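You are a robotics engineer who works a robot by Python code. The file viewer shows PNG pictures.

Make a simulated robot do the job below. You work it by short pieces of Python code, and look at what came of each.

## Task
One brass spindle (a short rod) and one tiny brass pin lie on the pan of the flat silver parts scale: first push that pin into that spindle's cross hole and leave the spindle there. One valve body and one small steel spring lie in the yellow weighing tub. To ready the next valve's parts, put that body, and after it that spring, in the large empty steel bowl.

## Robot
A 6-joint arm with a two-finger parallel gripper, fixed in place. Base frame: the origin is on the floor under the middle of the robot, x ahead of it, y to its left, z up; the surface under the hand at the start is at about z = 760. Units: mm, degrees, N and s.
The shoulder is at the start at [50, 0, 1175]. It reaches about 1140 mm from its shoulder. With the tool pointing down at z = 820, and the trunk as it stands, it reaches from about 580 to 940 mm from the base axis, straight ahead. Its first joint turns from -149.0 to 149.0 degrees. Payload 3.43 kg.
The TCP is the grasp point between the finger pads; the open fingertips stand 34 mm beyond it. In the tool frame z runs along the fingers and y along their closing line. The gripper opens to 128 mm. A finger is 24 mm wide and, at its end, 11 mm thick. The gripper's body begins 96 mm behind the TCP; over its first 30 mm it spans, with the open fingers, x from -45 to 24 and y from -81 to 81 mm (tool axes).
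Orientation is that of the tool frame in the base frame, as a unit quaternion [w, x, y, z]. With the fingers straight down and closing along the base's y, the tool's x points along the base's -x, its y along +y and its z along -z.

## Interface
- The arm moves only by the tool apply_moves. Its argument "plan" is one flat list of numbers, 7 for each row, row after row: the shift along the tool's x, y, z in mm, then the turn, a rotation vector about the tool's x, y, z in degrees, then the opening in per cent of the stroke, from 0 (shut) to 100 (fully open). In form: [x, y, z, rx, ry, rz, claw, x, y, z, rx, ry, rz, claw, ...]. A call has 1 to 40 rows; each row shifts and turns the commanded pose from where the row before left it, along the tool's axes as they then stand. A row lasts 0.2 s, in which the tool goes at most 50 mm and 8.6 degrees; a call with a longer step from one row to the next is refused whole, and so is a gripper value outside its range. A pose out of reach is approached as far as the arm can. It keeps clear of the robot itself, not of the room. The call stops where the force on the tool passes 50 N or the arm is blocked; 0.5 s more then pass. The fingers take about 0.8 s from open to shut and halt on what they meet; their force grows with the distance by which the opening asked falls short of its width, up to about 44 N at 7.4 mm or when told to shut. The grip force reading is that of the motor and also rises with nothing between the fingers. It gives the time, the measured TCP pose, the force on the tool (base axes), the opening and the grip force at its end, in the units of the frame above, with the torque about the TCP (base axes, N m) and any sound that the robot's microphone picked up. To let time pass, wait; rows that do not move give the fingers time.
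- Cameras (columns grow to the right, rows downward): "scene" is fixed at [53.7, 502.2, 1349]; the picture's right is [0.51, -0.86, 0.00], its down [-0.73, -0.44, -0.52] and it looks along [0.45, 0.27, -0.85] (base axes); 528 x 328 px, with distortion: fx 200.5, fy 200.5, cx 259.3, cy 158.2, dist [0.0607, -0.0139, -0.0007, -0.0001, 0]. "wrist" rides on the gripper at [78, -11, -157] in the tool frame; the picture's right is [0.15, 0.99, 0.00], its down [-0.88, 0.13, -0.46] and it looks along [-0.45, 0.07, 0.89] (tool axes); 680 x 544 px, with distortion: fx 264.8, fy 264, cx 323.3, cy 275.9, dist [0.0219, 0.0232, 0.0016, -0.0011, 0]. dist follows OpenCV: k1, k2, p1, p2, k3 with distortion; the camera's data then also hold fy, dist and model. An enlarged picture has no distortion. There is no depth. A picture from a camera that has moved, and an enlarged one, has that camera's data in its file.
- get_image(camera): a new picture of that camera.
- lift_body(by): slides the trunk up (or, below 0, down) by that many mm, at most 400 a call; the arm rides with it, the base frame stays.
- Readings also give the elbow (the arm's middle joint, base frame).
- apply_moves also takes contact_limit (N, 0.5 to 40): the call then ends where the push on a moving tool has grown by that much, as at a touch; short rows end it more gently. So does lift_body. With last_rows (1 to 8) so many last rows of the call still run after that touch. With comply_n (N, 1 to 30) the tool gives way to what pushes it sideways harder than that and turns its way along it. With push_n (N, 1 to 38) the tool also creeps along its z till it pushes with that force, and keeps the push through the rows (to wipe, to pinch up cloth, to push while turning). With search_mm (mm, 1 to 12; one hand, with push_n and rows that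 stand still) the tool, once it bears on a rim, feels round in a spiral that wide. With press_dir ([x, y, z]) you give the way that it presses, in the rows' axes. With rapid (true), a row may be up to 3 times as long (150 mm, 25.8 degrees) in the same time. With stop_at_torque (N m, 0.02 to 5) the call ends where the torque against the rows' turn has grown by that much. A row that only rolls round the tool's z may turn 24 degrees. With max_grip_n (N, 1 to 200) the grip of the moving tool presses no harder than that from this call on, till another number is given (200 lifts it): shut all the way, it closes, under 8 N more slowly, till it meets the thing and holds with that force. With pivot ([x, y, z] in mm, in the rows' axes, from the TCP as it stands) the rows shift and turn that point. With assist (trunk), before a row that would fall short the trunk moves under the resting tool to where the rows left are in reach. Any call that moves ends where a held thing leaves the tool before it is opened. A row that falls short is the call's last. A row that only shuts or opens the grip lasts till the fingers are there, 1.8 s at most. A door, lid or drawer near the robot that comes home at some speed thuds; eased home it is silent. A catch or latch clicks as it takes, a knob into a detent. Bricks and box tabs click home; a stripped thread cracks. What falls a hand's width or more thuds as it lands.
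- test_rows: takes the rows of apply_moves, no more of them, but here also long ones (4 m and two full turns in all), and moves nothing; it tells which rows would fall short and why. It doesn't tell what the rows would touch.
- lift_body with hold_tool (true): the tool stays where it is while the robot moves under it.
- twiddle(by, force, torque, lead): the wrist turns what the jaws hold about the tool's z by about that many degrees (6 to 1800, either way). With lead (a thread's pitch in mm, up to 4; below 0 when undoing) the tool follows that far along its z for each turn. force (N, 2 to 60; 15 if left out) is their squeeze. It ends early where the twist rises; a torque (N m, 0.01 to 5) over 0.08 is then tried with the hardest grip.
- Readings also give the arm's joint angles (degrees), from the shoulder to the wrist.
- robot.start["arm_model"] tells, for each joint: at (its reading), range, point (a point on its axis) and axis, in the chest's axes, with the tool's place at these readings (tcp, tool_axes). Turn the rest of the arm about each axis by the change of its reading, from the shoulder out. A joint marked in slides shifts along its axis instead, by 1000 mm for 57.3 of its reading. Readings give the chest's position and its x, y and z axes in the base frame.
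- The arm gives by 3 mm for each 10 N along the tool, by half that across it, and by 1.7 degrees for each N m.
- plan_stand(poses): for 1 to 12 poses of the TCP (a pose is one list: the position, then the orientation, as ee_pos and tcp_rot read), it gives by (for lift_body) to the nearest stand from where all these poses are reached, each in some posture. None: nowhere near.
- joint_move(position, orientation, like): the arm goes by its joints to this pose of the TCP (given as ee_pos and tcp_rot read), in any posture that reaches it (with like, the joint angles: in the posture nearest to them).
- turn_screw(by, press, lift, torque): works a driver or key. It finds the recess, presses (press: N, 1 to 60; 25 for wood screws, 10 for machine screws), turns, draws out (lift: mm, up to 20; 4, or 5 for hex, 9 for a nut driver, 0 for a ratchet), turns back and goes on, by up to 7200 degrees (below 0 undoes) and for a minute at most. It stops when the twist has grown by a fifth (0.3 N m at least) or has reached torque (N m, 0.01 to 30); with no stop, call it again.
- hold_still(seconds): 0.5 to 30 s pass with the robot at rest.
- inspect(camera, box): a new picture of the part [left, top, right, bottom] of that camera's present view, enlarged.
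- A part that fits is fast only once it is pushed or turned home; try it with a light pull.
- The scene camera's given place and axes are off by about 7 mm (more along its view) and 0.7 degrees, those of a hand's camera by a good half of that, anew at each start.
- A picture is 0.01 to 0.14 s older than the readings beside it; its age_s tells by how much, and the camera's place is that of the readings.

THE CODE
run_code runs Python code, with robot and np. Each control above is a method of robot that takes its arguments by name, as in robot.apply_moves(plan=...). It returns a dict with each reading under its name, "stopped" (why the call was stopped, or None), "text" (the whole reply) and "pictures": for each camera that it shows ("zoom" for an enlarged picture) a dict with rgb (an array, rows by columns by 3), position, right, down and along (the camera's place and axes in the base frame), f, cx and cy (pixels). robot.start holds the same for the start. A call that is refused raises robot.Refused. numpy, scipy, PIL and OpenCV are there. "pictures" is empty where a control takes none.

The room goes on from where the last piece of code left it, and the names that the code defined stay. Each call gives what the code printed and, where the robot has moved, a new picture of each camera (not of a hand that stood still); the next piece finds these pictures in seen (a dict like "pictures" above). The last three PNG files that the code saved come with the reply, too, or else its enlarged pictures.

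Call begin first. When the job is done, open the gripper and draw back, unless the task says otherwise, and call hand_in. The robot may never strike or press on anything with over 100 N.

Request:
begin()

```text
The code runs in /workdir/runs/start0.
time: 0.0
ee_pos: [355.6, 475.9, 1124.4]
tcp_rot: [-0.001, 0.0, 1.0, 0.0]
wrist_force: [-0.6, -0.3, -0.3]
moment: [0.02, 0.0, 0.0]
width: 128.0
grasp_force: 0.1
joint angles: [-57.1, 109.0, 0.0, 4.5, 0.0, -109.0, 57.1]
elbow: [303.4, 398.6, 1337.2]
trunk travel left (down, up): [-650.0, 60.0]
chest position: [-0.3, -0.4, 1174.6]
chest axes: [[1.0, 0.0, 0.0002], [0.0, 1.0, -0.0001], [-0.0002, 0.0001, 1.0]]
at 0 s; pictures: scene, wrist
```

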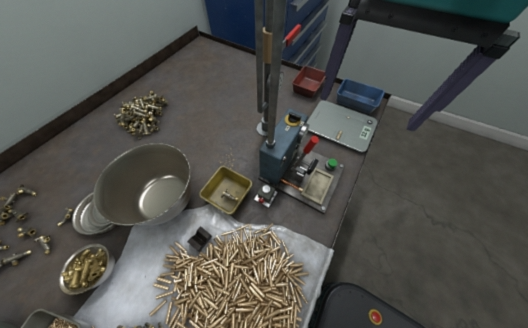

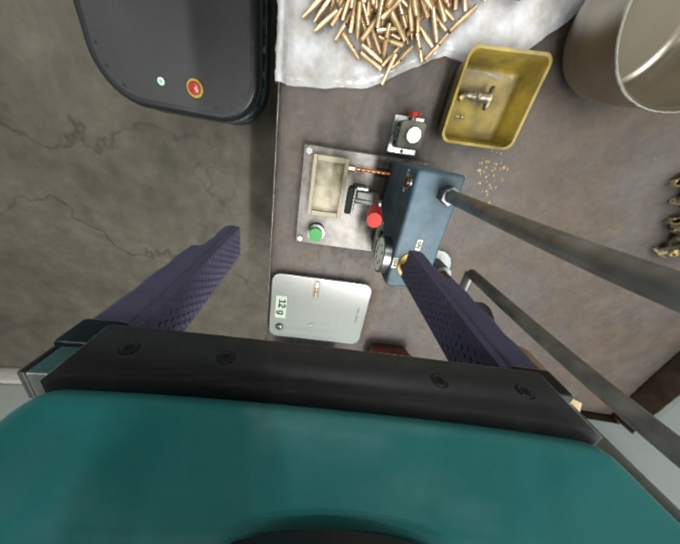

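```python
print(robot.start.keys())
for k,v in robot.start.items():
    if k not in('pictures',): print(k,v)
for c,p in robot.start['pictures'].items(): print(c,{k:v for k,v in p.items() if k!='rgb'})
from PIL import Image
r=robot.inspect(camera='wrist',box=[260,255,390,360]); Image.fromarray(r['pictures']['zoom']['rgb']).save('a.png');print(r['text']); print({k:v for k,v in r['pictures']['zoom'].items() if k!='rgb'})
r=robot.inspect(camera='wrist',box=[420,35,570,185]); Image.fromarray(r['pictures']['zoom']['rgb']).save('b.png')
r=robot.inspect(camera='scene',box=[240,60,400,220]); Image.fromarray(r['pictures']['zoom']['rgb']).save('c.png')
```

```text
dict_keys(['stopped', 'text', 'time', 'ee_pos', 'tcp_rot', 'wrist_force', 'moment', 'width', 'grasp_force', 'joint angles', 'elbow', 'trunk travel left (down, up)', 'chest position', 'chest axes', 'pictures', 'arm_model'])
stopped None
text time: 0.0
ee_pos: [355.6, 475.9, 1124.4]
tcp_rot: [-0.001, 0.0, 1.0, 0.0]
wrist_force: [-0.6, -0.3, -0.3]
moment: [0.02, 0.0, 0.0]
width: 128.0
grasp_force: 0.1
joint angles: [-57.1, 109.0, 0.0, 4.5, 0.0, -109.0, 57.1]
elbow: [303.4, 398.6, 1337.2]
trunk travel left (down, up): [-650.0, 60.0]
chest position: [-0.3, -0.4, 1174.6]
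chest axes: [[1.0, 0.0, 0.0002], [0.0, 1.0, -0.0001], [-0.0002, 0.0001, 1.0]]
time 0.0
ee_pos [355.6, 475.9, 1124.4]
tcp_rot [-0.001, 0.0, 1.0, 0.0]
wrist_force [-0.6, -0.3, -0.3]
moment [0.02, 0.0, 0.0]
width 128.0
grasp_force 0.1
joint angles [-57.1, 109.0, 0.0, 4.5, 0.0, -109.0, 57.1]
elbow [303.4, 398.6, 1337.2]
trunk travel left (down, up) [-650.0, 60.0]
chest position [-0.3, -0.4, 1174.6]
chest axes [[1.0, 0.0, 0.0002], [0.0, 1.0, -0.0001], [-0.0002, 0.0001, 1.0]]
arm_model {'at': [-57.1, 109.05, 0.0, 4.46, 0.0, -109.05, 57.1], 'range': [[-147.0, 147.0], [38.0, 138.0], [0.0, 0.0], [0.0, 22.0], [-164.0, 164.0], [-115.0, 115.0], [-172.0, 172.0]], 'point': [[50.2, -0.1, -129.9], [50.2, -0.1, 0.1], [255.5, 317.4, 130.7], [305.8, 395.1, 162.6], [305.8, 395.1, 162.6], [357.2, 474.5, 195.3], [357.2, 474.5, 130.3]], 'axis': [[-0.0002, 0.0001, -1.0], [0.8397, -0.5431, -0.0002], [0.0, 0.0, 0.0], [0.5134, 0.7937, 0.3263], [0.5134, 0.7937, 0.3263], [0.8397, -0.5431, -0.0001], [-0.0001, 0.0001, -1.0]], 'slides': [False, False, False, True, False, False, False], 'tcp': [357.1, 474.5, -50.7], 'tool_axes': [[-1.0, 0.0, 0.0001], [0.0, 1.0, 0.0001], [-0.0001, 0.0001, -1.0]]}
scene {'position': array([  53.7,  502.2, 1349. ]), 'right': array([ 0.5128, -0.8585,  0.    ]), 'down': array([-0.7316, -0.4371, -0.5232]), 'along': array([ 0.4491,  0.2683, -0.8522]), 'f': 200.5, 'cx': 259.3, 'cy': 158.2, 'fy': 200.5, 'dist': array([ 0.0607, -0.0139, -0.0007, -0.0001,  0.    ]), 'model': 'radial', 'age_s': 0.056}
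wrist {'position': array([ 278.6,  462.6, 1282.1]), 'right': array([-0.1467,  0.9892, -0.0016]), 'down': array([0.8806, 0.1313, 0.4553]), 'along': array([ 0.4506,  0.0654, -0.8903]), 'f': 264.8, 'cx': 323.3, 'cy': 275.9, 'fy': 264.0, 'dist': array([ 0.0219,  0.0232,  0.0016, -0.0011,  0.    ]), 'model': 'radial', 'age_s': 0.051}
5.20 times; it has an f, cx and cy of its own
{'position': array([ 278.6,  462.6, 1282.1]), 'right': array([-0.1467,  0.9892, -0.0016]), 'down': array([0.8806, 0.1313, 0.4553]), 'along': array([ 0.4506,  0.0654, -0.8903]), 'f': 1376.1, 'cx': 330.9, 'cy': 108.7, 'age_s': 0.051}
at 0 s; pictures: a.png, b.png, c.png
```

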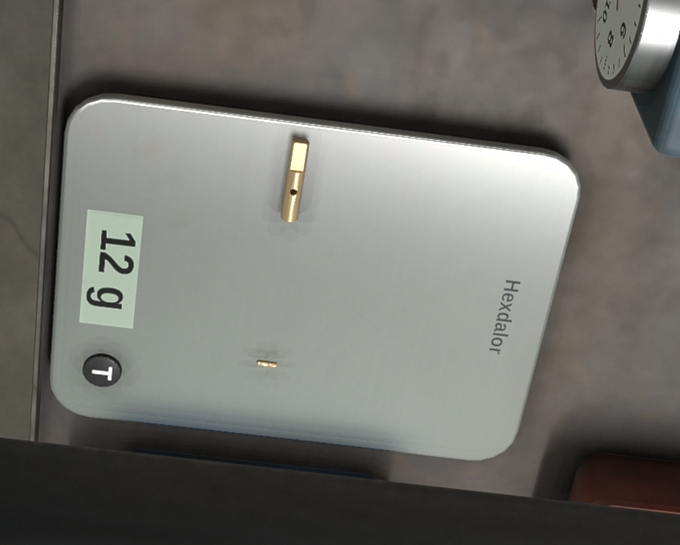

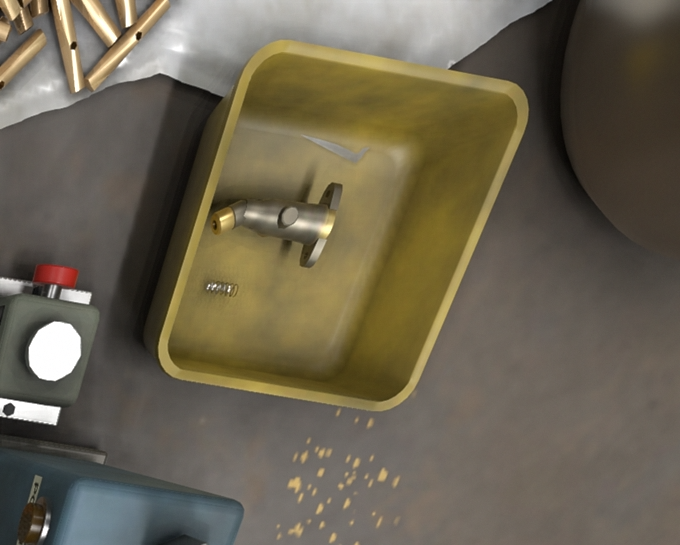

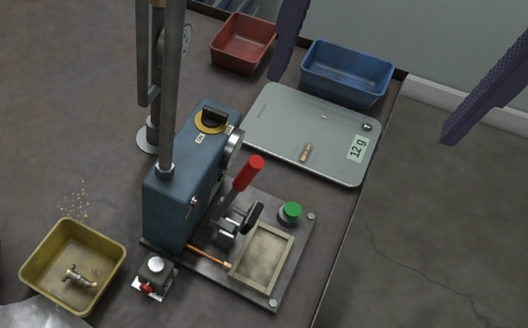

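```python
import cv2, numpy as np
from scipy.spatial.transform import Rotation as Rot
np.set_printoptions(precision=2,suppress=True)
def ray(p,u,v):
    if 'dist' in p and p.get('dist') is not None:
        K=np.array([[p['f'],0,p['cx']],[0,p.get('fy',p['f']),p['cy']],[0,0,1.]])
        x,y=cv2.undistortPoints(np.array([[[u,v]]],float),K,np.array(p['dist'],float))[0,0]
    else:
        x=(u-p['cx'])/p['f']; y=(v-p['cy'])/p['f']
    d=x*p['right']+y*p['down']+p['along']
    return np.array(p['position'],float),d/np.linalg.norm(d)
def onz(p,u,v,z):
    o,d=ray(p,u,v); return o+d*(z-o[2])/d[2]
def tri(*rays):
    A=np.zeros((3,3));b=np.zeros(3)
    for o,d in rays:
        M=np.eye(3)-np.outer(d,d);A+=M;b+=M@o
    x=np.linalg.solve(A,b)
    return x,np.array([np.linalg.norm(np.cross(x-o,d)) for o,d in rays])
def proj(p,X):
    X=np.array(X,float)-p['position']; c=np.array([X@p['right'],X@p['down'],X@p['along']])
    if 'dist' in p and p.get('dist') is not None:
        K=np.array([[p['f'],0,p['cx']],[0,p.get('fy',p['f']),p['cy']],[0,0,1.]])
        return cv2.projectPoints(c[None],np.zeros(3),np.zeros(3),K,np.array(p['dist'],float))[0][0,0]
    return np.array([p['cx']+p['f']*c[0]/c[2],p['cy']+p['f']*c[1]/c[2]])
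def zoom(cam,box,name=None):
    p=robot.inspect(camera=cam,box=[int(b) for b in box])['pictures']['zoom']
    if name: Image.fromarray(p['rgb']).save(name)
    return p
S0=robot.start['pictures']['scene'];W0=robot.start['pictures']['wrist']
za=zoom('wrist',[260,255,390,360]);zb=zoom('wrist',[420,35,570,185]);zc=zoom('scene',[240,60,400,220])
print('spindle',tri(ray(za,293,191),ray(zc,307,152)))
print('pin',tri(ray(za,267,364),ray(zc,323,116)))
print('T',tri(ray(za,101,370),ray(zc,367,127)))
print('body',tri(ray(zb,288,216),ray(zc,78,277)))
print('spring',tri(ray(zb,222,288),ray(zc,97,271)))
print('green',tri(ray(W0,316,233),ray(zc,292,209)))
print('red',tri(ray(W0,374,218),ray(zc,256,161)))
print('pole base',tri(ray(W0,448,196),ray(zc,165,168)))
print('lamp base',tri(ray(W0,443,262),ray(zc,152,138)))
zd=zoom('scene',[200,0,340,160],'a.png')
ze=zoom('wrist',[400,140,680,480],'b.png')
zf=zoom('scene',[60,120,280,270],'c.png')
```

```text
spindle (array([554.33, 487.49, 812.96]), array([0.12, 0.12]))
pin (array([633.19, 488.89, 822.54]), array([1.34, 1.34]))
T (array([642.27, 420.16, 827.12]), array([0.02, 0.02]))
body (array([190.21, 685.49, 799.16]), array([1.88, 1.88]))
spring (array([216.12, 673.79, 783.34]), array([0.68, 0.68]))
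green (array([423.47, 471.15, 834.18]), array([0.75, 0.75]))
red (array([346.94, 532.17, 990.86]), array([3.14, 3.14]))
pole base (array([317.65, 625.34, 946.66]), array([3.05, 3.05]))
lamp base (array([451.77, 720.39, 811.97]), array([1.03, 1.03]))
at 0 s; pictures: a.png, b.png, c.png
```

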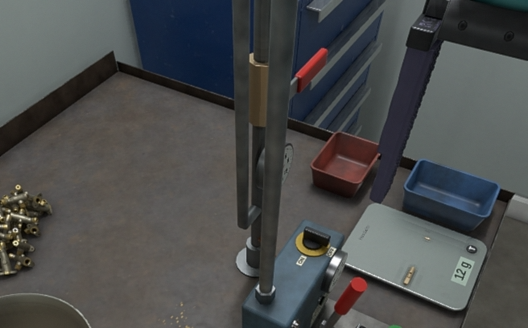

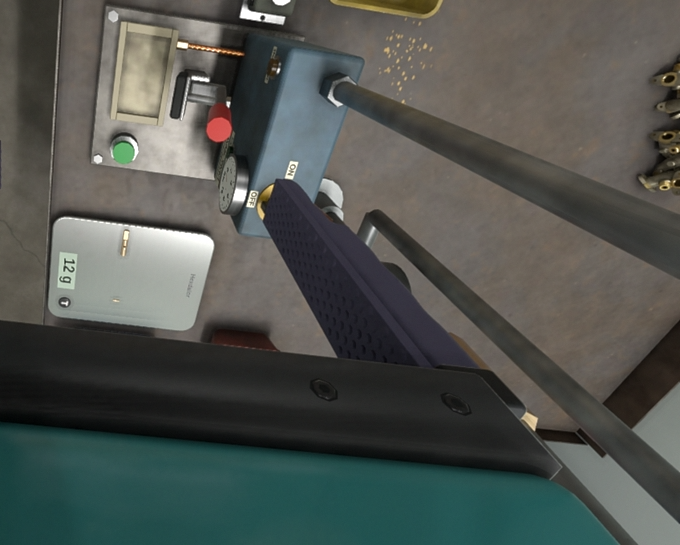

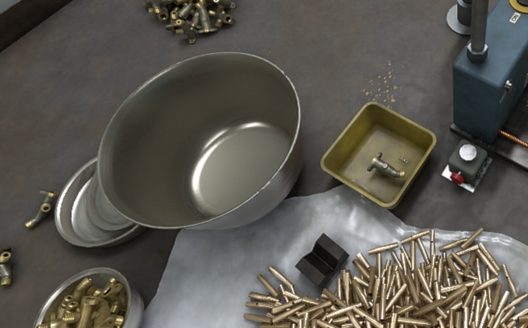

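```python
def Rq(q): return Rot.from_quat([q[1],q[2],q[3],q[0]])
def qR(R): q=R.as_quat(); return [q[3],q[0],q[1],q[2]]
Rdown=Rq([0,0,1,0])
st={'r':robot.start}
def cur():
    r=st['r']; return np.array(r['ee_pos'],float),Rq(r['tcp_rot'])
def show(r):
    print('t',r['time'],'pos',r['ee_pos'],'q',r['tcp_rot'],'F',r['wrist_force'],'M',r['moment'],'w',r['width'],'g',r['grasp_force'],'stop',r['stopped']);print('  j',r['joint angles'],'trunk',r['trunk travel left (down, up)'])
def rows_to(P,R=None,claw=100,step=30,astep=6,P0=None,R0=None):
    p0,r0=cur()
    if P0 is not None:p0=np.array(P0,float)
    if R0 is not None:r0=R0
    if R is None:R=r0
    P=np.array(P,float)
    rv=(r0.inv()*R).as_rotvec()
    n=int(max(1,np.ceil(np.linalg.norm(P-p0)/step),np.ceil(np.degrees(np.linalg.norm(rv))/astep)))
    rows=[];r=r0
    for i in range(n):
        d=r.inv().apply((P-p0)/n)
        rows+=list(d)+list(np.degrees(rv/n))+[claw]
        r=r*Rot.from_rotvec(rv/n)
    return [float(x) for x in rows]
def mv(plan,**kw):
    r=robot.apply_moves(plan=plan,**kw); st['r']=r; show(r); return r
def go(P,R=None,claw=100,step=30,astep=6,**kw):
    return mv(rows_to(P,R,claw,step,astep),**kw)
pl=rows_to([590,460,1124],Rdown)
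print(robot.test_rows(plan=pl)['text'])
r=mv(pl);print(r['text'])
```

```text
would fall short: row 8 (row 8: the arm would meet the robot's body; short by 30.0 mm and 0.0 degrees; the last pose is in reach with the trunk moved by 50.0 mm; with assist the robot looks for a place from which the rows are in reach)
t 1.9 pos [557.8, 460.6, 1123.8] q [-0.002, 0.0, 1.0, 0.0] F [-0.9, -1.0, 0.4] M [0.02, -0.02, -0.01] w 128.0 g 0.0 stop None
  j [-42.2, 105.9, 0.0, 11.0, 0.1, -106.0, 42.2] trunk [-650.0, 60.0]
time: 1.9
ee_pos: [557.8, 460.6, 1123.8]
tcp_rot: [-0.002, 0.0, 1.0, 0.0]
wrist_force: [-0.9, -1.0, 0.4]
moment: [0.02, -0.02, -0.01]
width: 128.0
grasp_force: 0.0
joint angles: [-42.2, 105.9, 0.0, 11.0, 0.1, -106.0, 42.2]
elbow: [485.4, 395.9, 1342.1]
out of reach, approached as far as the arm can: row 7 (row 7: the arm would meet the robot's body; short by 5.0 mm and 0.0 degrees)
joints allow a turn about the tool's z of: [130.0, 0.0]
trunk travel left (down, up): [-650.0, 60.0]
chest position: [-0.5, -0.5, 1174.6]
chest axes: [[1.0, 0.0, 0.0003], [0.0, 1.0, 0.0], [-0.0003, 0.0, 1.0]]
at 2 s; pictures: scene, wrist
```

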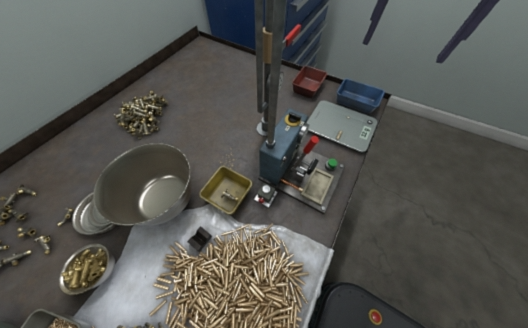

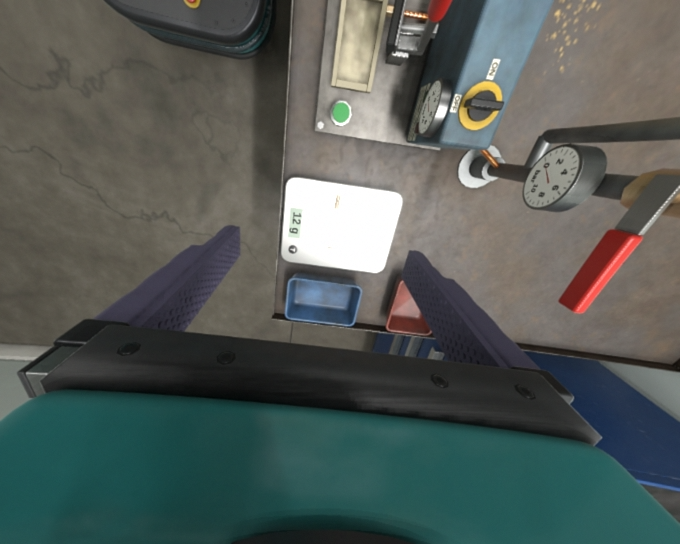

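```python
W1=seen['wrist'];S1=seen['scene']
z1=zoom('wrist',[275,170,410,280],'a.png')
print('red lever tip',tri(ray(W1,574,303),ray(S1,298,27)))
print('red lever base',tri(ray(W1,624,235),ray(S1,286,43)))
print('green',tri(ray(W0,316,233),ray(W1,340,112)))
print('gauge',tri(ray(W1,551,178),ray(zd,288,163)))
print('pipe base',tri(ray(W1,478,169),ray(zd,255,262)))
print('knob',tri(ray(W1,485,104),ray(zd,314,238)))
print('dial',tri(ray(W1,431,108),ray(ze,228,186)))
```

```text
red lever tip (array([ 581.86,  700.4 , 1073.9 ]), array([5.42, 5.42]))
red lever base (array([ 516.72,  701.45, 1068.6 ]), array([2.68, 2.68]))
green (array([437.38, 470.48, 790.46]), array([0.7, 0.7]))
gauge (array([483.05, 687.55, 988.89]), array([2.46, 2.46]))
pipe base (array([486.16, 732.93, 763.3 ]), array([0.39, 0.39]))
knob (array([423.8 , 614.89, 945.22]), array([1.75, 1.75]))
dial (array([426.28, 575.71, 890.09]), array([0.76, 0.76]))
at 2 s; pictures: a.png
```

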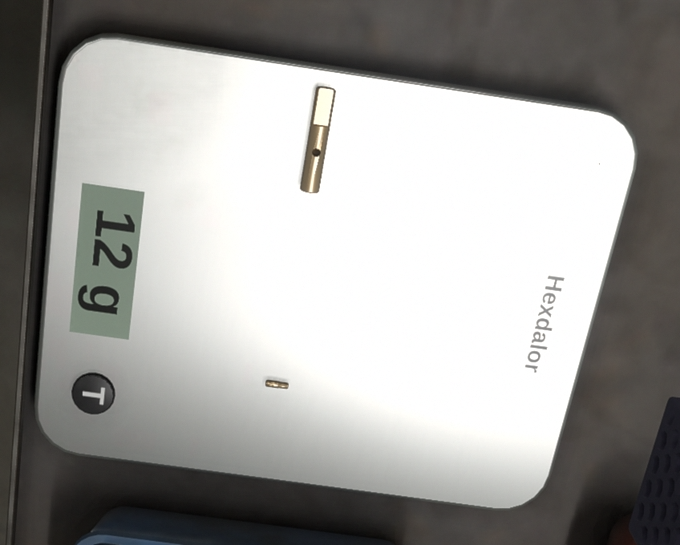

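```python
print('hole',tri(ray(za,293,191),ray(z1,316,152.5)))
print('pin',tri(ray(za,267,364),ray(z1,277,384)))
print('T',tri(ray(za,101,370),ray(z1,93,393)))
for uv in [(75,40),(630,120),(545,505),(35,445),(325,87),(309,192),(265,383),(289,385)]: print(uv,onz(z1,*uv,783))
for P in ([600,480,950],[620,490,870],[620,490,820]):
    print(P,robot.test_rows(plan=rows_to(P,Rdown))['text'])
```

```text
hole (array([574.61, 489.97, 778.65]), array([0.53, 0.53]))
pin (array([670.14, 490.63, 773.97]), array([0.39, 0.39]))
T (array([685.71, 415.68, 772.82]), array([0.57, 0.57]))
(75, 40) [547.48 397.65 783.  ]
(630, 120) [545.21 602.84 783.  ]
(545, 505) [704.08 611.37 783.  ]
(35, 445) [708.1  395.31 783.  ]
(325, 87) [550.24 489.38 783.  ]
(309, 192) [588.67 490.04 783.  ]
(265, 383) [667.1 485.4 783. ]
(289, 385) [666.52 495.16 783.  ]
[600, 480, 950] every row is in reach
[620, 490, 870] every row is in reach
[620, 490, 820] every row is in reach
at 2 s; pictures: scene, wrist
```

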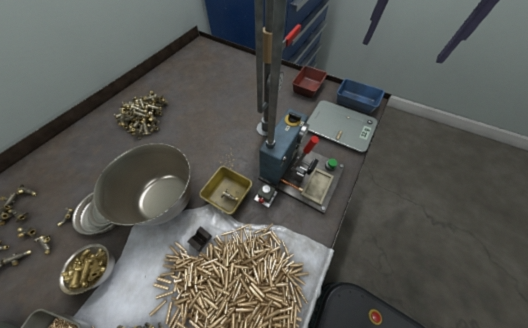

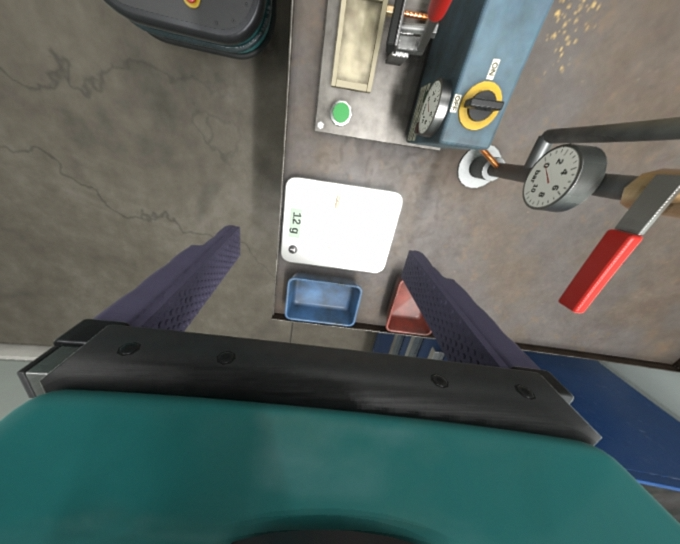

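```python
r=go([630,485,950],Rdown)
r=go([640,490,840],Rdown,step=20)
W2=robot.get_image(camera='wrist')['pictures']['wrist']
def zat(X,half=57,name=None,cam='wrist',p=None):
    if p is None: p=robot.get_image(camera=cam)['pictures'][cam]
    u,v=proj(p,X); hv=half*0.8 if cam=='wrist' else half*328/528
    H,Wd=p['rgb'].shape[:2]
    u=min(max(u,half),Wd-half-1);v=min(max(v,hv),H-hv-1)
    return zoom(cam,[u-half,v-hv,u+half,v+hv],name)
z2h=zat([574.6,490,780],name='a.png');z2p=zat([670,490.6,775],name='b.png')
print(z2h['f'])
```

```text
t 3.8 pos [629.8, 484.4, 949.4] q [-0.001, 0.0, 1.0, 0.0] F [-0.5, 1.0, -0.3] M [0.01, 0.01, -0.03] w 128.0 g 0.0 stop None
  j [-39.9, 91.6, 0.0, 13.6, 0.0, -91.7, 39.9] trunk [-650.0, 60.0]
t 5.5 pos [640.8, 490.1, 841.7] q [0.003, 0.0, 1.0, 0.001] F [-0.2, 0.1, 0.3] M [-0.02, 0.02, 0.02] w 128.0 g 0.0 stop None
  j [-39.7, 83.5, 0.0, 14.4, -0.1, -83.1, 39.8] trunk [-650.0, 60.0]
1583.1
at 6 s; pictures: scene, wrist, a.png, b.png
```

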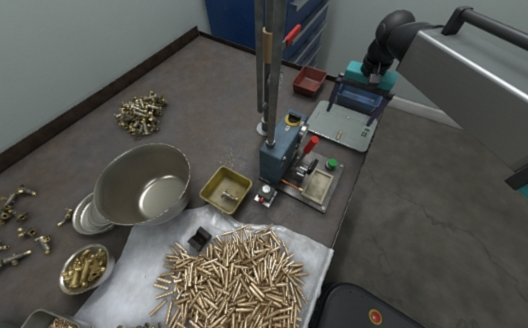

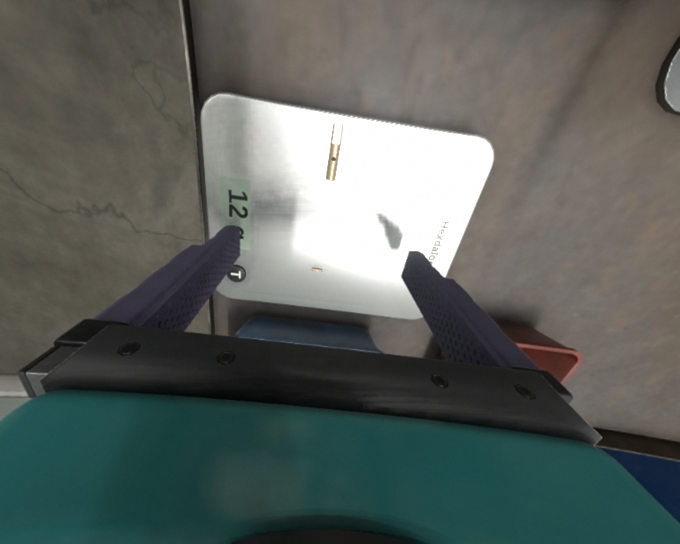

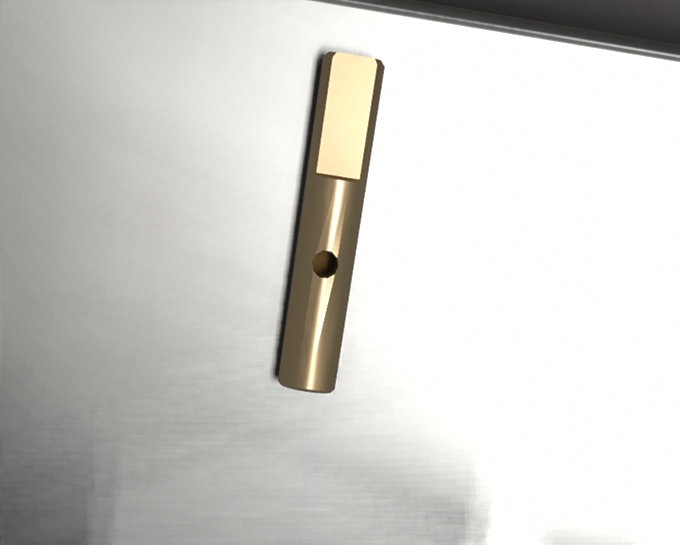

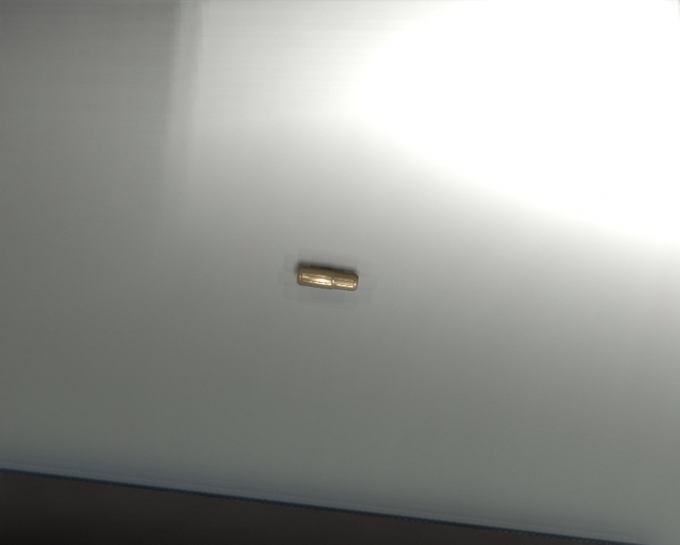

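```python
def crop(p,box,s,name):
    im=Image.fromarray(p['rgb']).crop(box); im=im.resize((im.width*s,im.height*s),Image.BICUBIC); im.save(name)
crop(z2p,(280,245,380,315),8,'a.png')
zoom('wrist',[140,210,280,330],'b.png');zoom('wrist',[385,235,525,350],'c.png')
print('hole',tri(ray(za,293,191),ray(z1,316,152.5),ray(z2h,325,264)))
print('pin',tri(ray(za,267,364),ray(z1,277,384),ray(z2p,327.5,279.5)))
```

```text
hole (array([574.03, 489.15, 779.91]), array([0.3 , 1.3 , 1.47]))
pin (array([670.5 , 489.84, 774.01]), array([0.54, 1.22, 1.71]))
at 6 s; pictures: a.png, b.png, c.png
```

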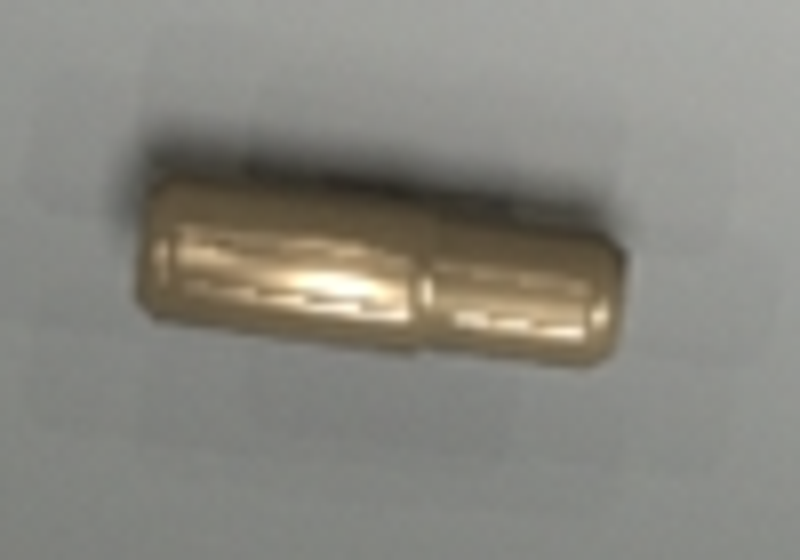

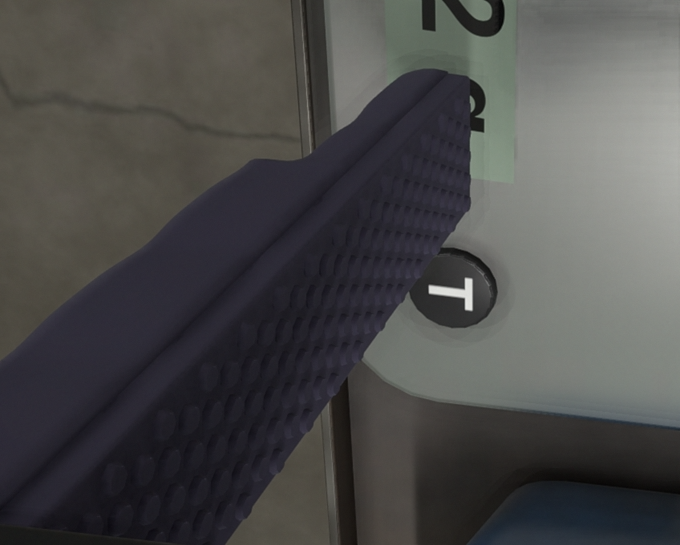

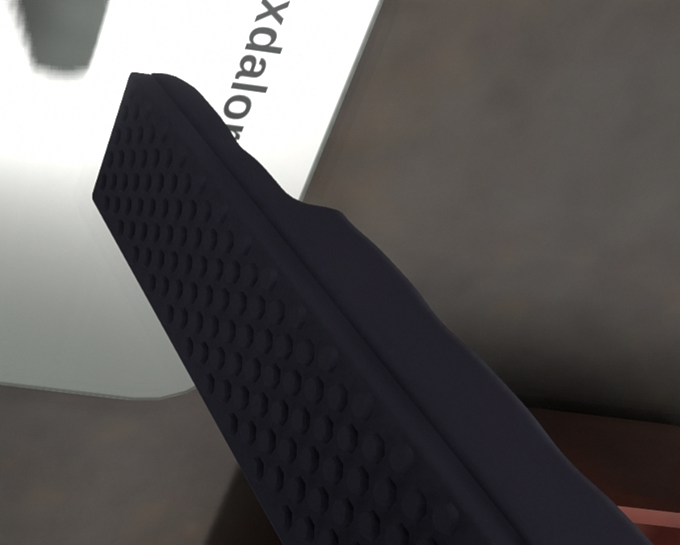

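```python
zl=zoom('wrist',[140,210,280,330]);zr=zoom('wrist',[385,235,525,350])
p,R=cur()
def to_tool(pic,r=None):
    r=r or st['r']; p=np.array(r['ee_pos']);R=Rq(r['tcp_rot'])
    q=dict(pic); q['position']=R.inv().apply(pic['position']-p)
    for k in('right','down','along'): q[k]=R.inv().apply(pic[k])
    return q
tl,tr=to_tool(zl),to_tool(zr)
print(tl['position'],tl['right'],tl['down'],tl['along'])
print(onz(tl,468,75,34),onz(tl,469,208,34),onz(tr,131,73,34),onz(tr,93,197,34))
print('edge',onz(W0,276,90,760),onz(W0,268,335,760),onz(W1,291,10,760),onz(W1,274,315,760))
zoom('scene',[310,40,420,150],'a.png')
print(zl['f'],zl['rgb'].shape)
```

```text
[  78.96  -12.09 -157.7 ] [ 0.15  0.99 -0.  ] [-0.88  0.13 -0.46] [-0.45  0.07  0.89]
[ 13.25 -64.98  34.  ] [-10.51 -64.71  34.  ] [13.32 64.9  34.  ] [-9.72 65.13 34.  ]
edge [220.15 376.37 760.  ] [727.2  389.03 760.  ] [327.91 380.72 760.  ] [864.99 387.6  760.  ]
1202.1 (545, 680, 3)
at 6 s; pictures: a.png
```

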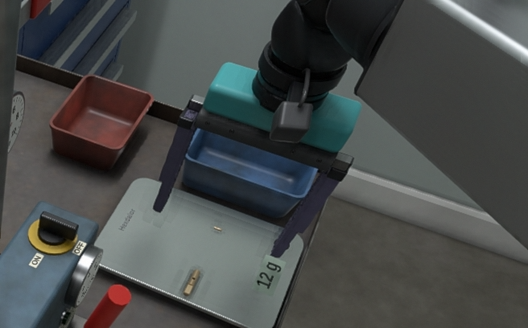

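```python
r=robot.get_image(camera='wrist');print(r.keys(),r['text'])
np.set_printoptions(precision=4,suppress=True)
for i in range(3):
    r=robot.hold_still(seconds=0.5);st['r']=r;show(r)
    w=robot.get_image(camera='wrist')['pictures']['wrist'];t=to_tool(w)
    print(w['position'],t['position'],t['right'],t['along'])
print(r['text'])
```

```text
dict_keys(['stopped', 'text', 'taken', 'pictures']) taken
t 6.0 pos [640.5, 490.6, 841.5] q [0.003, 0.0, 1.0, 0.001] F [-0.1, -0.2, -0.2] M [-0.04, 0.01, -0.04] w 128.0 g 0.0 stop None
  j [-39.8, 83.5, 0.0, 14.4, -0.1, -83.1, 39.8] trunk [-650.0, 60.0]
[560.5 478.1 998.7] [  79.0553  -12.1851 -157.7019] [ 0.147   0.9891 -0.    ] [-0.4526  0.0672  0.8892]
t 6.5 pos [640.6, 490.6, 841.6] q [0.003, 0.0, 1.0, 0.001] F [-0.4, 1.2, 0.1] M [0.04, 0.0, 0.01] w 128.0 g 0.1 stop None
  j [-39.8, 83.5, 0.0, 14.4, -0.1, -83.1, 39.8] trunk [-650.0, 60.0]
[560.6 478.1 998.8] [  79.0553  -12.1851 -157.7019] [ 0.147   0.9891 -0.0001] [-0.4526  0.0672  0.8892]
t 7.0 pos [640.6, 490.6, 841.6] q [0.003, 0.0, 1.0, 0.001] F [0.4, -0.2, -0.1] M [-0.01, 0.02, -0.02] w 128.0 g 0.1 stop None
  j [-39.8, 83.5, 0.0, 14.4, -0.1, -83.1, 39.8] trunk [-650.0, 60.0]
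[560.6 478.1 998.8] [  79.0553  -12.1851 -157.7019] [ 0.1469  0.9891 -0.0001] [-0.4526  0.0672  0.8892]
time: 7.0
ee_pos: [640.6, 490.6, 841.6]
tcp_rot: [0.003, 0.0, 1.0, 0.001]
wrist_force: [0.4, -0.2, -0.1]
mean force: [0.33, -0.23, -0.48]
moment: [-0.01, 0.02, -0.02]
width: 128.0
grasp_force: 0.1
joint angles: [-39.8, 83.5, 0.0, 14.4, -0.1, -83.1, 39.8]
elbow: [561.4, 424.4, 1098.2]
trunk travel left (down, up): [-650.0, 60.0]
chest position: [-0.2, -0.4, 1174.6]
chest axes: [[1.0, 0.0, 0.0001], [0.0, 1.0, -0.0001], [-0.0001, 0.0001, 1.0]]
at 7 s; pictures: scene, wrist
```

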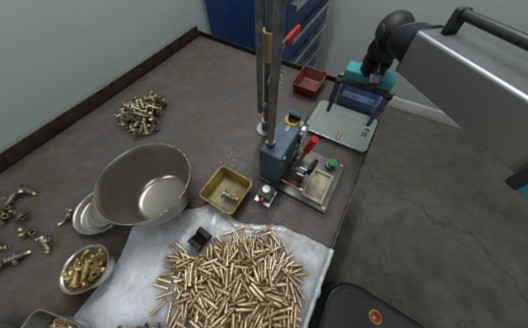

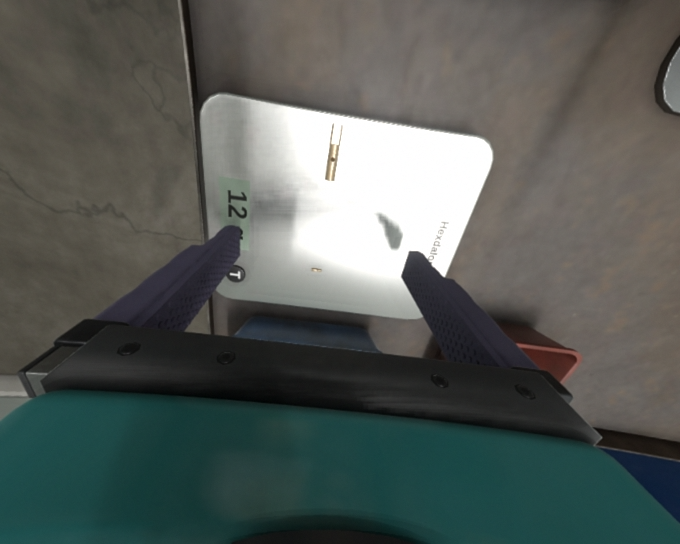

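```python
np.set_printoptions(precision=2,suppress=True)
FE={'hole':np.array([574.3,489.5,780.]),'pin':np.array([670.3,490.,774.3]),'T':np.array([685.7,415.7,773.5])}
views=[]
def settle(s=0.6):
    r=robot.hold_still(seconds=s);st['r']=r;return r
def view(feats=FE):
    r=settle()
    w=robot.get_image(camera='wrist')['pictures']['wrist']
    v={'r':r,'w':w,'z':{}}
    for k,X in feats.items(): v['z'][k]=zat(X,p=w)
    views.append(v); t=to_tool(w,r); print('cam in tool',t['position'],r['ee_pos'],r['tcp_rot'])
    return v
def Ryt(yaw,a=0):
    # yaw about base Z from Rdown, then tilt a (deg) so that fingers point away from camera side
    return Rot.from_euler('z',yaw,degrees=True)*Rdown*Rot.from_euler('y',-a,degrees=True)
print(Ryt(90,80).as_matrix())
def trygo(P,R=None,claw=100,**kw):
    pl=rows_to(P,R,claw,kw.pop('step',30),kw.pop('astep',6))
    t=robot.test_rows(plan=pl)['text']
    if not t.startswith('every row'): print('NOT DONE',t); return None
    return mv(pl,**kw)
view()
for P,R in [([610,490,850],Ryt(0)),([630,470,850],Ryt(45)),([620,490,850],Ryt(90)),([650,500,835],Ryt(90))]:
    if trygo(P,R): view()
def sheet(vs,name,keys=('hole','pin','T')):
    rows=[]
    for k in keys:
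        rows.append(np.hstack([cv2.resize(v['z'][k]['rgb'][72:472,140:540],(240,240),interpolation=cv2.INTER_AREA) for v in vs]))
    Image.fromarray(np.vstack(rows)).save(name)
sheet(views,'a.png')
```

```text
[[ 0.   -1.    0.  ]
 [-0.17  0.    0.98]
 [-0.98 -0.   -0.17]]
cam in tool [  79.06  -12.19 -157.7 ] [640.6, 490.6, 841.6] [0.003, 0.0, 1.0, 0.001]
t 8.4 pos [610.5, 490.7, 850.3] q [0.001, -0.001, 1.0, 0.0] F [-0.4, 0.2, 0.3] M [-0.03, -0.04, -0.05] w 128.0 g 0.1 stop None
  j [-41.3, 83.9, 0.0, 13.1, -0.1, -83.9, 41.3] trunk [-650.0, 60.0]
cam in tool [  77.72  -11.74 -156.8 ] [610.8, 490.8, 850.0] [0.0, -0.001, 1.0, 0.0]
t 11.0 pos [628.8, 469.6, 849.3] q [-0.001, -0.383, 0.924, 0.002] F [0.8, -0.1, 0.7] M [0.01, 0.0, 0.01] w 128.0 g 0.0 stop None
  j [-39.0, 84.0, 0.0, 13.2, 0.2, -84.1, -6.2] trunk [-650.0, 60.0]
cam in tool [  78.24  -12.99 -159.07] [629.1, 469.4, 849.3] [-0.001, -0.381, 0.925, 0.0]
t 13.6 pos [620.9, 490.0, 850.8] q [-0.002, 0.709, -0.706, 0.001] F [0.3, 0.6, -0.5] M [0.0, 0.05, -0.01] w 128.0 g 0.0 stop None
  j [-40.7, 84.1, 0.0, 13.4, -0.1, -83.8, -49.5] trunk [-650.0, 60.0]
cam in tool [  78.79  -10.51 -158.04] [620.8, 490.0, 850.8] [-0.003, 0.708, -0.707, 0.002]
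t 15.0 pos [648.9, 499.8, 835.0] q [0.003, 0.708, -0.706, 0.001] F [-1.0, -0.5, -0.3] M [0.0, 0.02, 0.0] w 128.0 g 0.1 stop None
  j [-39.8, 83.1, 0.0, 15.3, 0.0, -83.4, -50.3] trunk [-650.0, 60.0]
cam in tool [  77.98  -11.98 -156.98] [649.2, 500.0, 834.7] [0.001, 0.708, -0.706, 0.001]
at 16 s; pictures: scene, wrist, a.png
```

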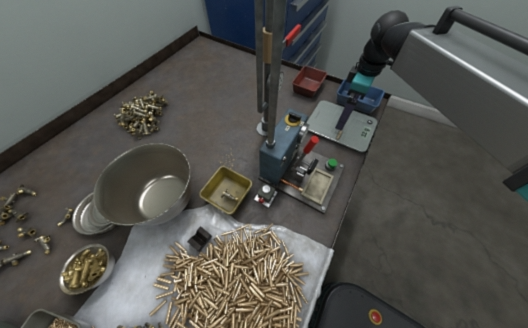

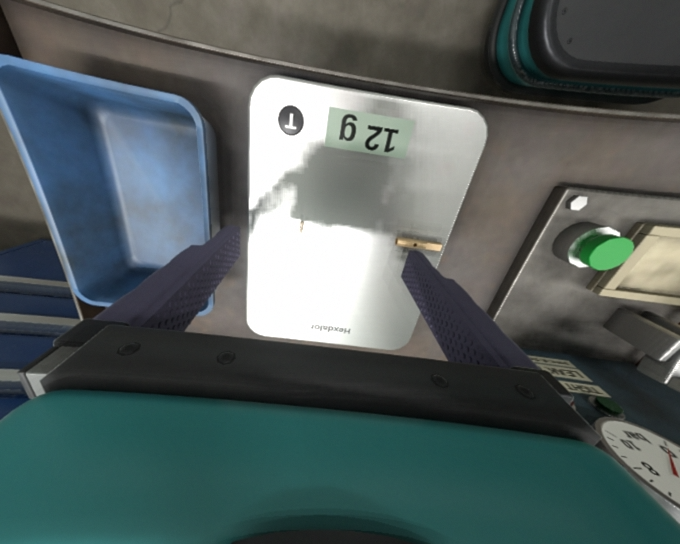

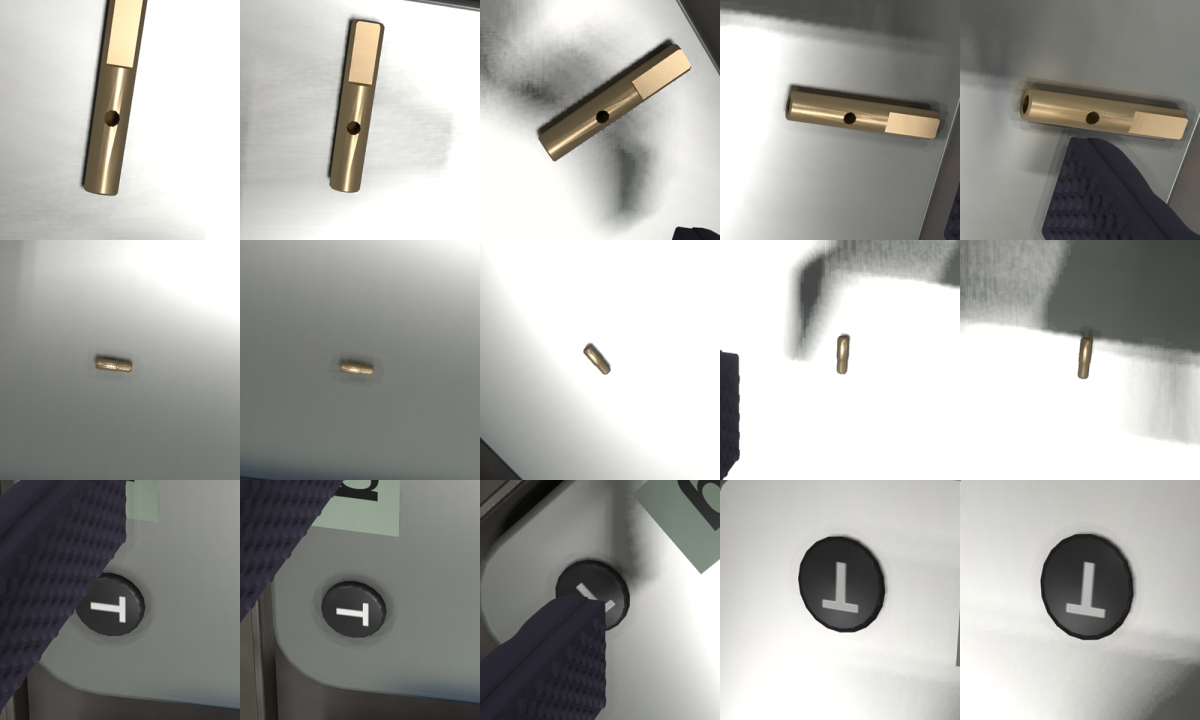

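```python
from scipy import ndimage as ndi
from scipy.optimize import least_squares
def holec(z,guess=(340,272),rad=45):
    im=z['rgb'].astype(float); g=ndi.gaussian_filter(im[...,0],0.8)
    yy,xx=np.mgrid[:g.shape[0],:g.shape[1]]
    gs=ndi.gaussian_filter(g,5); m=(xx-guess[0])**2+(yy-guess[1])**2<rad**2
    i=np.argmin(np.where(m,gs,999)); y0,x0=np.unravel_index(i,g.shape)
    # radial edge search + ellipse fit
    c=np.array([x0,y0],float)
    for it in range(3):
        pts=[]
        for t in np.linspace(0,2*np.pi,48,endpoint=False):
            rr=np.arange(6,20,0.25); pr=ndi.map_coordinates(g,[c[1]+rr*np.sin(t),c[0]+rr*np.cos(t)],order=1)
            k=np.argmax(np.gradient(np.log(pr+10))); pts.append(c+rr[k]*np.array([np.cos(t),np.sin(t)]))
        pts=np.array(pts); d=np.linalg.norm(pts-c,axis=1); ok=np.abs(d-np.median(d))<(5 if it==0 else 2.5)
        e=cv2.fitEllipse(pts[ok].astype(np.float32)); c=np.array(e[0])
    return c,e
def brass(z):
    im=ndi.gaussian_filter(z['rgb'].astype(float),(0.7,0.7,0))
    return (im[...,0]-im[...,2])/(im.sum(2)+30)
def pinc(z,guess=(340,272),th=0.06):
    m=brass(z)>th; m=ndi.binary_fill_holes(ndi.binary_closing(m,iterations=2))
    l,n=ndi.label(m); best=None
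    for i in range(1,n+1):
        ys,xs=np.nonzero(l==i)
        if len(xs)<200: continue
        d=np.hypot(xs.mean()-guess[0],ys.mean()-guess[1])
        if best is None or d<best[0]: best=(d,xs,ys)
    _,xs,ys=best; P=np.c_[xs,ys].astype(float); c=P.mean(0); ax=np.linalg.svd(P-c,full_matrices=False)[2][0]
    s=(P-c)@ax
    return c,c+ax*(np.percentile(s,0.3)),c+ax*np.percentile(s,99.7),len(xs)
for v in views:
    v['h'],e=holec(v['z']['hole']); v['p']=pinc(v['z']['pin']); z=v['z']['hole']
    dist=(FE['hole']-z['position'])@z['along']
    print(v['h'],np.array(e[1])*dist/z['f'],onz(z,*v['h'],780.5),'| pin',onz(v['z']['pin'],*v['p'][0],774.3),onz(v['z']['pin'],*v['p'][1],774.3),onz(v['z']['pin'],*v['p'][2],774.3))
print(tri(*[ray(v['z']['hole'],*v['h']) for v in views]))
print(tri(*[ray(v['z']['pin'],*v['p'][0]) for v in views]))
def from_tool(pic,r,cpos=np.array([78.2,-11.8,-157.5])):
    p=np.array(r['ee_pos']);R=Rq(r['tcp_rot']);q=dict(pic)
    q['position']=p+R.apply(cpos)
    for k in('right','down','along'): q[k]=R.apply(tl[k])
    return q
print(tri(*[ray(from_tool(v['z']['hole'],v['r']),*v['h']) for v in views]))
print(tri(*[ray(from_tool(v['z']['pin'],v['r']),*v['p'][0]) for v in views]))
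for v in views:
    t=to_tool(v['w'],v['r']);print(np.round(t['right'],4).tolist(),np.round(t['along'],4).tolist())
```

```text
[325.72 268.89] [3.1  3.31] [573.92 487.43 780.5 ] | pin [670.97 487.93 774.3 ] [670.97 483.34 774.3 ] [670.97 492.79 774.3 ]
[328.55 284.87] [2.93 3.06] [575.82 488.04 780.5 ] | pin [672.51 488.47 774.3 ] [672.53 483.81 774.3 ] [672.49 493.34 774.3 ]
[343.84 266.46] [2.74 3.05] [573.49 488.51 780.5 ] | pin [670.58 488.71 774.3 ] [670.57 484.15 774.3 ] [670.6  493.68 774.3 ]
[356.   269.03] [2.63 2.98] [572.64 487.68 780.5 ] | pin [669.81 488.05 774.3 ] [669.85 483.53 774.3 ] [669.77 493.14 774.3 ]
[357.97 311.9 ] [3.24 3.6 ] [570.73 494.7  780.5 ] | pin [669.35 488.57 774.3 ] [669.37 483.96 774.3 ] [669.32 493.7  774.3 ]
(array([574.06, 487.67, 787.62]), array([0.78, 0.41, 1.68, 2.27, 4.36]))
(array([669.44, 487.61, 777.82]), array([0.25, 1.08, 0.2 , 0.71, 0.24]))
(array([574.55, 488.21, 786.78]), array([0.73, 0.17, 1.87, 2.44, 4.14]))
(array([670.24, 488.26, 776.97]), array([0.12, 1.37, 1.29, 1.03, 0.68]))
[0.1469, 0.9891, -0.0001] [-0.4526, 0.0672, 0.8892]
[0.1438, 0.9897, 0.0015] [-0.4507, 0.0641, 0.8903]
[0.1485, 0.9889, -0.0016] [-0.4508, 0.0691, 0.8899]
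[0.1475, 0.989, -0.0023] [-0.4516, 0.0693, 0.8896]
[0.1455, 0.9894, -0.0029] [-0.4513, 0.069, 0.8896]
at 16 s; pictures: none, as the robot has not moved
```

```python
views[4]['h'],e=holec(views[4]['z']['hole'],(361,268),15);print(views[4]['h'],e)
trygo([630,525,830],Ryt(90),claw=0)
mv([0,0,0,0,0,0,0])
zclosed=zoom('wrist',[270,200,384,291],'a.png')
go([630,525,818],Ryt(90),claw=0,step=6)
r=mv([0,0,0.7,0,0,0,0]*25,contact_limit=2.0);print(r['text'])
r=settle(1);print(r['text'])
zoom('wrist',[230,80,470,272],'b.png')
```

```text
[360.6  268.41] ((360.6031799316406, 268.4122314453125), (18.723339080810547, 22.550935745239258), 56.0341796875)
t 17.0 pos [630.6, 524.6, 828.9] q [0.001, 0.707, -0.707, -0.002] F [0.3, 0.1, -0.4] M [-0.01, 0.02, 0.02] w 0.0 g 31.7 stop None
  j [-42.1, 82.8, 0.0, 15.4, 0.2, -82.9, -48.0] trunk [-650.0, 60.0]
t 17.3 pos [630.7, 524.6, 828.9] q [0.001, 0.707, -0.707, -0.002] F [0.7, -0.3, 1.0] M [0.04, 0.02, -0.01] w 0.0 g 31.7 stop None
  j [-42.1, 82.8, 0.0, 15.4, 0.2, -82.9, -48.0] trunk [-650.0, 60.0]
t 18.0 pos [630.4, 524.4, 818.1] q [0.001, 0.707, -0.707, -0.002] F [-0.6, -0.4, -0.8] M [-0.01, -0.01, 0.0] w 0.0 g 31.8 stop None
  j [-42.1, 82.0, 0.0, 15.5, 0.2, -82.2, -48.0] trunk [-650.0, 60.0]
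t 21.1 pos [629.1, 525.2, 811.8] q [0.001, 0.707, -0.707, -0.002] F [0.2, 0.8, 1.2] M [-0.02, -0.05, 0.0] w 0.0 g 31.6 stop stopped in row 13: the force on the tool changed by as much as was asked; the commanded pose now lies on the row's line, as far along as the tool got
  j [-42.2, 81.5, 0.0, 15.6, 0.2, -81.6, -47.9] trunk [-650.0, 60.0]
time: 21.1
ee_pos: [629.1, 525.2, 811.8]
tcp_rot: [0.001, 0.707, -0.707, -0.002]
wrist_force: [0.2, 0.8, 1.2]
moment: [-0.02, -0.05, 0.0]
width: 0.0
grasp_force: 31.6
joint angles: [-42.2, 81.5, 0.0, 15.6, 0.2, -81.6, -47.9]
elbow: [558.9, 458.6, 1071.6]
joints allow a turn about the tool's z of: [220.0, -120.0]
trunk travel left (down, up): [-650.0, 60.0]
chest position: [-0.2, -0.4, 1174.6]
chest axes: [[1.0, 0.0, 0.0001], [0.0, 1.0, 0.0], [-0.0001, 0.0, 1.0]]
stopped in row 13: the force on the tool changed by as much as was asked; the commanded pose now lies on the row's line, as far along as the tool got
time: 22.1
ee_pos: [629.1, 525.2, 811.8]
tcp_rot: [0.001, 0.707, -0.707, -0.002]
wrist_force: [-0.6, -0.3, 0.9]
mean force: [0.31, -0.15, 0.56]
moment: [-0.01, -0.04, 0.01]
width: 0.0
grasp_force: 32.1
joint angles: [-42.2, 81.5, 0.0, 15.6, 0.2, -81.6, -47.9]
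elbow: [558.9, 458.6, 1071.6]
trunk travel left (down, up): [-650.0, 60.0]
chest position: [-0.2, -0.5, 1174.6]
chest axes: [[1.0, 0.0, 0.0001], [0.0, 1.0, 0.0], [-0.0001, 0.0, 1.0]]
at 22 s; pictures: scene, wrist, a.png, b.png
```

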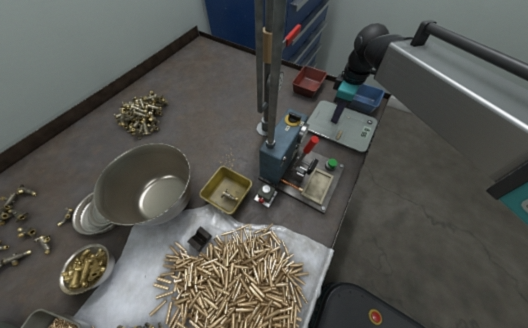

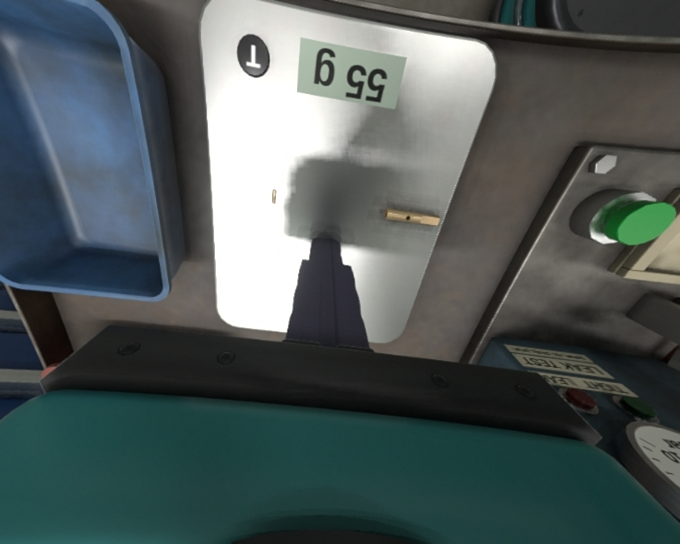

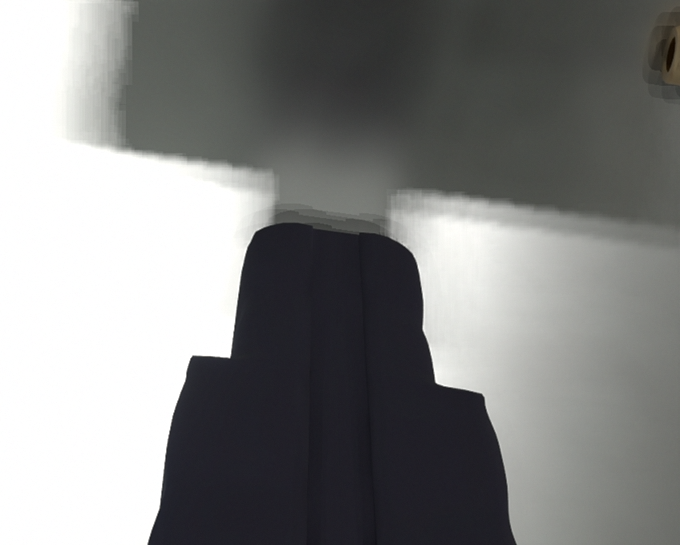

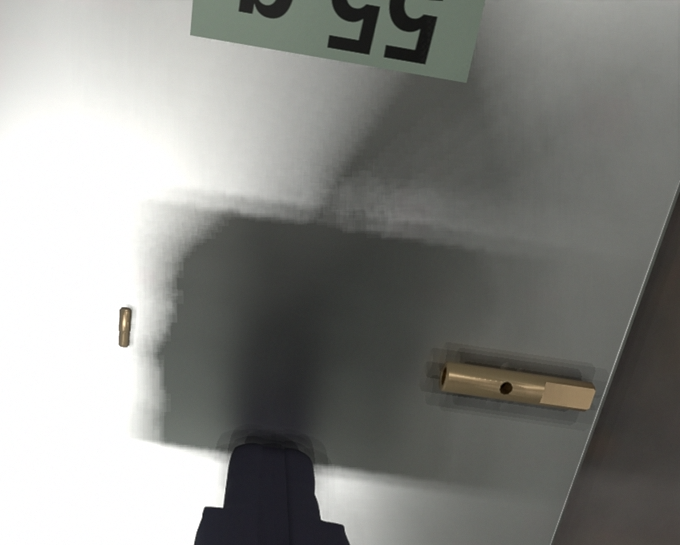

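```python
mv([0,0,-15,0,0,0,0]*3)
PAN=777.8
FE={'hole':np.array([574.3,488.,785.7]),'pin':np.array([670.,488.,779.3]),'T':np.array([685.,415.,779])}
CORN=np.array([12.,0,34])
def tcp_for(C,R,off=CORN): return np.array(C,float)-R.apply(off)
poses=[]
for a,C in [(30,[670,487,820]),(60,[670,487,815]),(78,[670,487,810]),(78,[670,487,778]),(-12,[574,488,800])]:
    R=Ryt(90,a);P=tcp_for(C,R);poses.append(list(P)+qR(R))
    print(a,P,robot.test_rows(plan=rows_to(P,R))['text'])
print(robot.plan_stand(poses=[[float(x) for x in p] for p in poses])['text'])
```

```text
t 23.2 pos [628.3, 524.2, 857.6] q [0.001, 0.707, -0.707, -0.002] F [-0.2, 0.3, -0.8] M [0.0, 0.01, 0.04] w 0.0 g 31.3 stop None
  j [-42.1, 84.7, 0.0, 15.2, 0.2, -84.9, -48.0] trunk [-650.0, 60.0]
30 [670.   480.39 855.44] every row is in reach
60 [670.   463.56 842.39] every row is in reach
78 [670.   456.24 828.81] every row is in reach
78 [670.   456.24 796.81] every row is in reach
-12 [574.   506.81 830.76] every row is in reach
by: -100.0
at 23 s; pictures: scene, wrist
```

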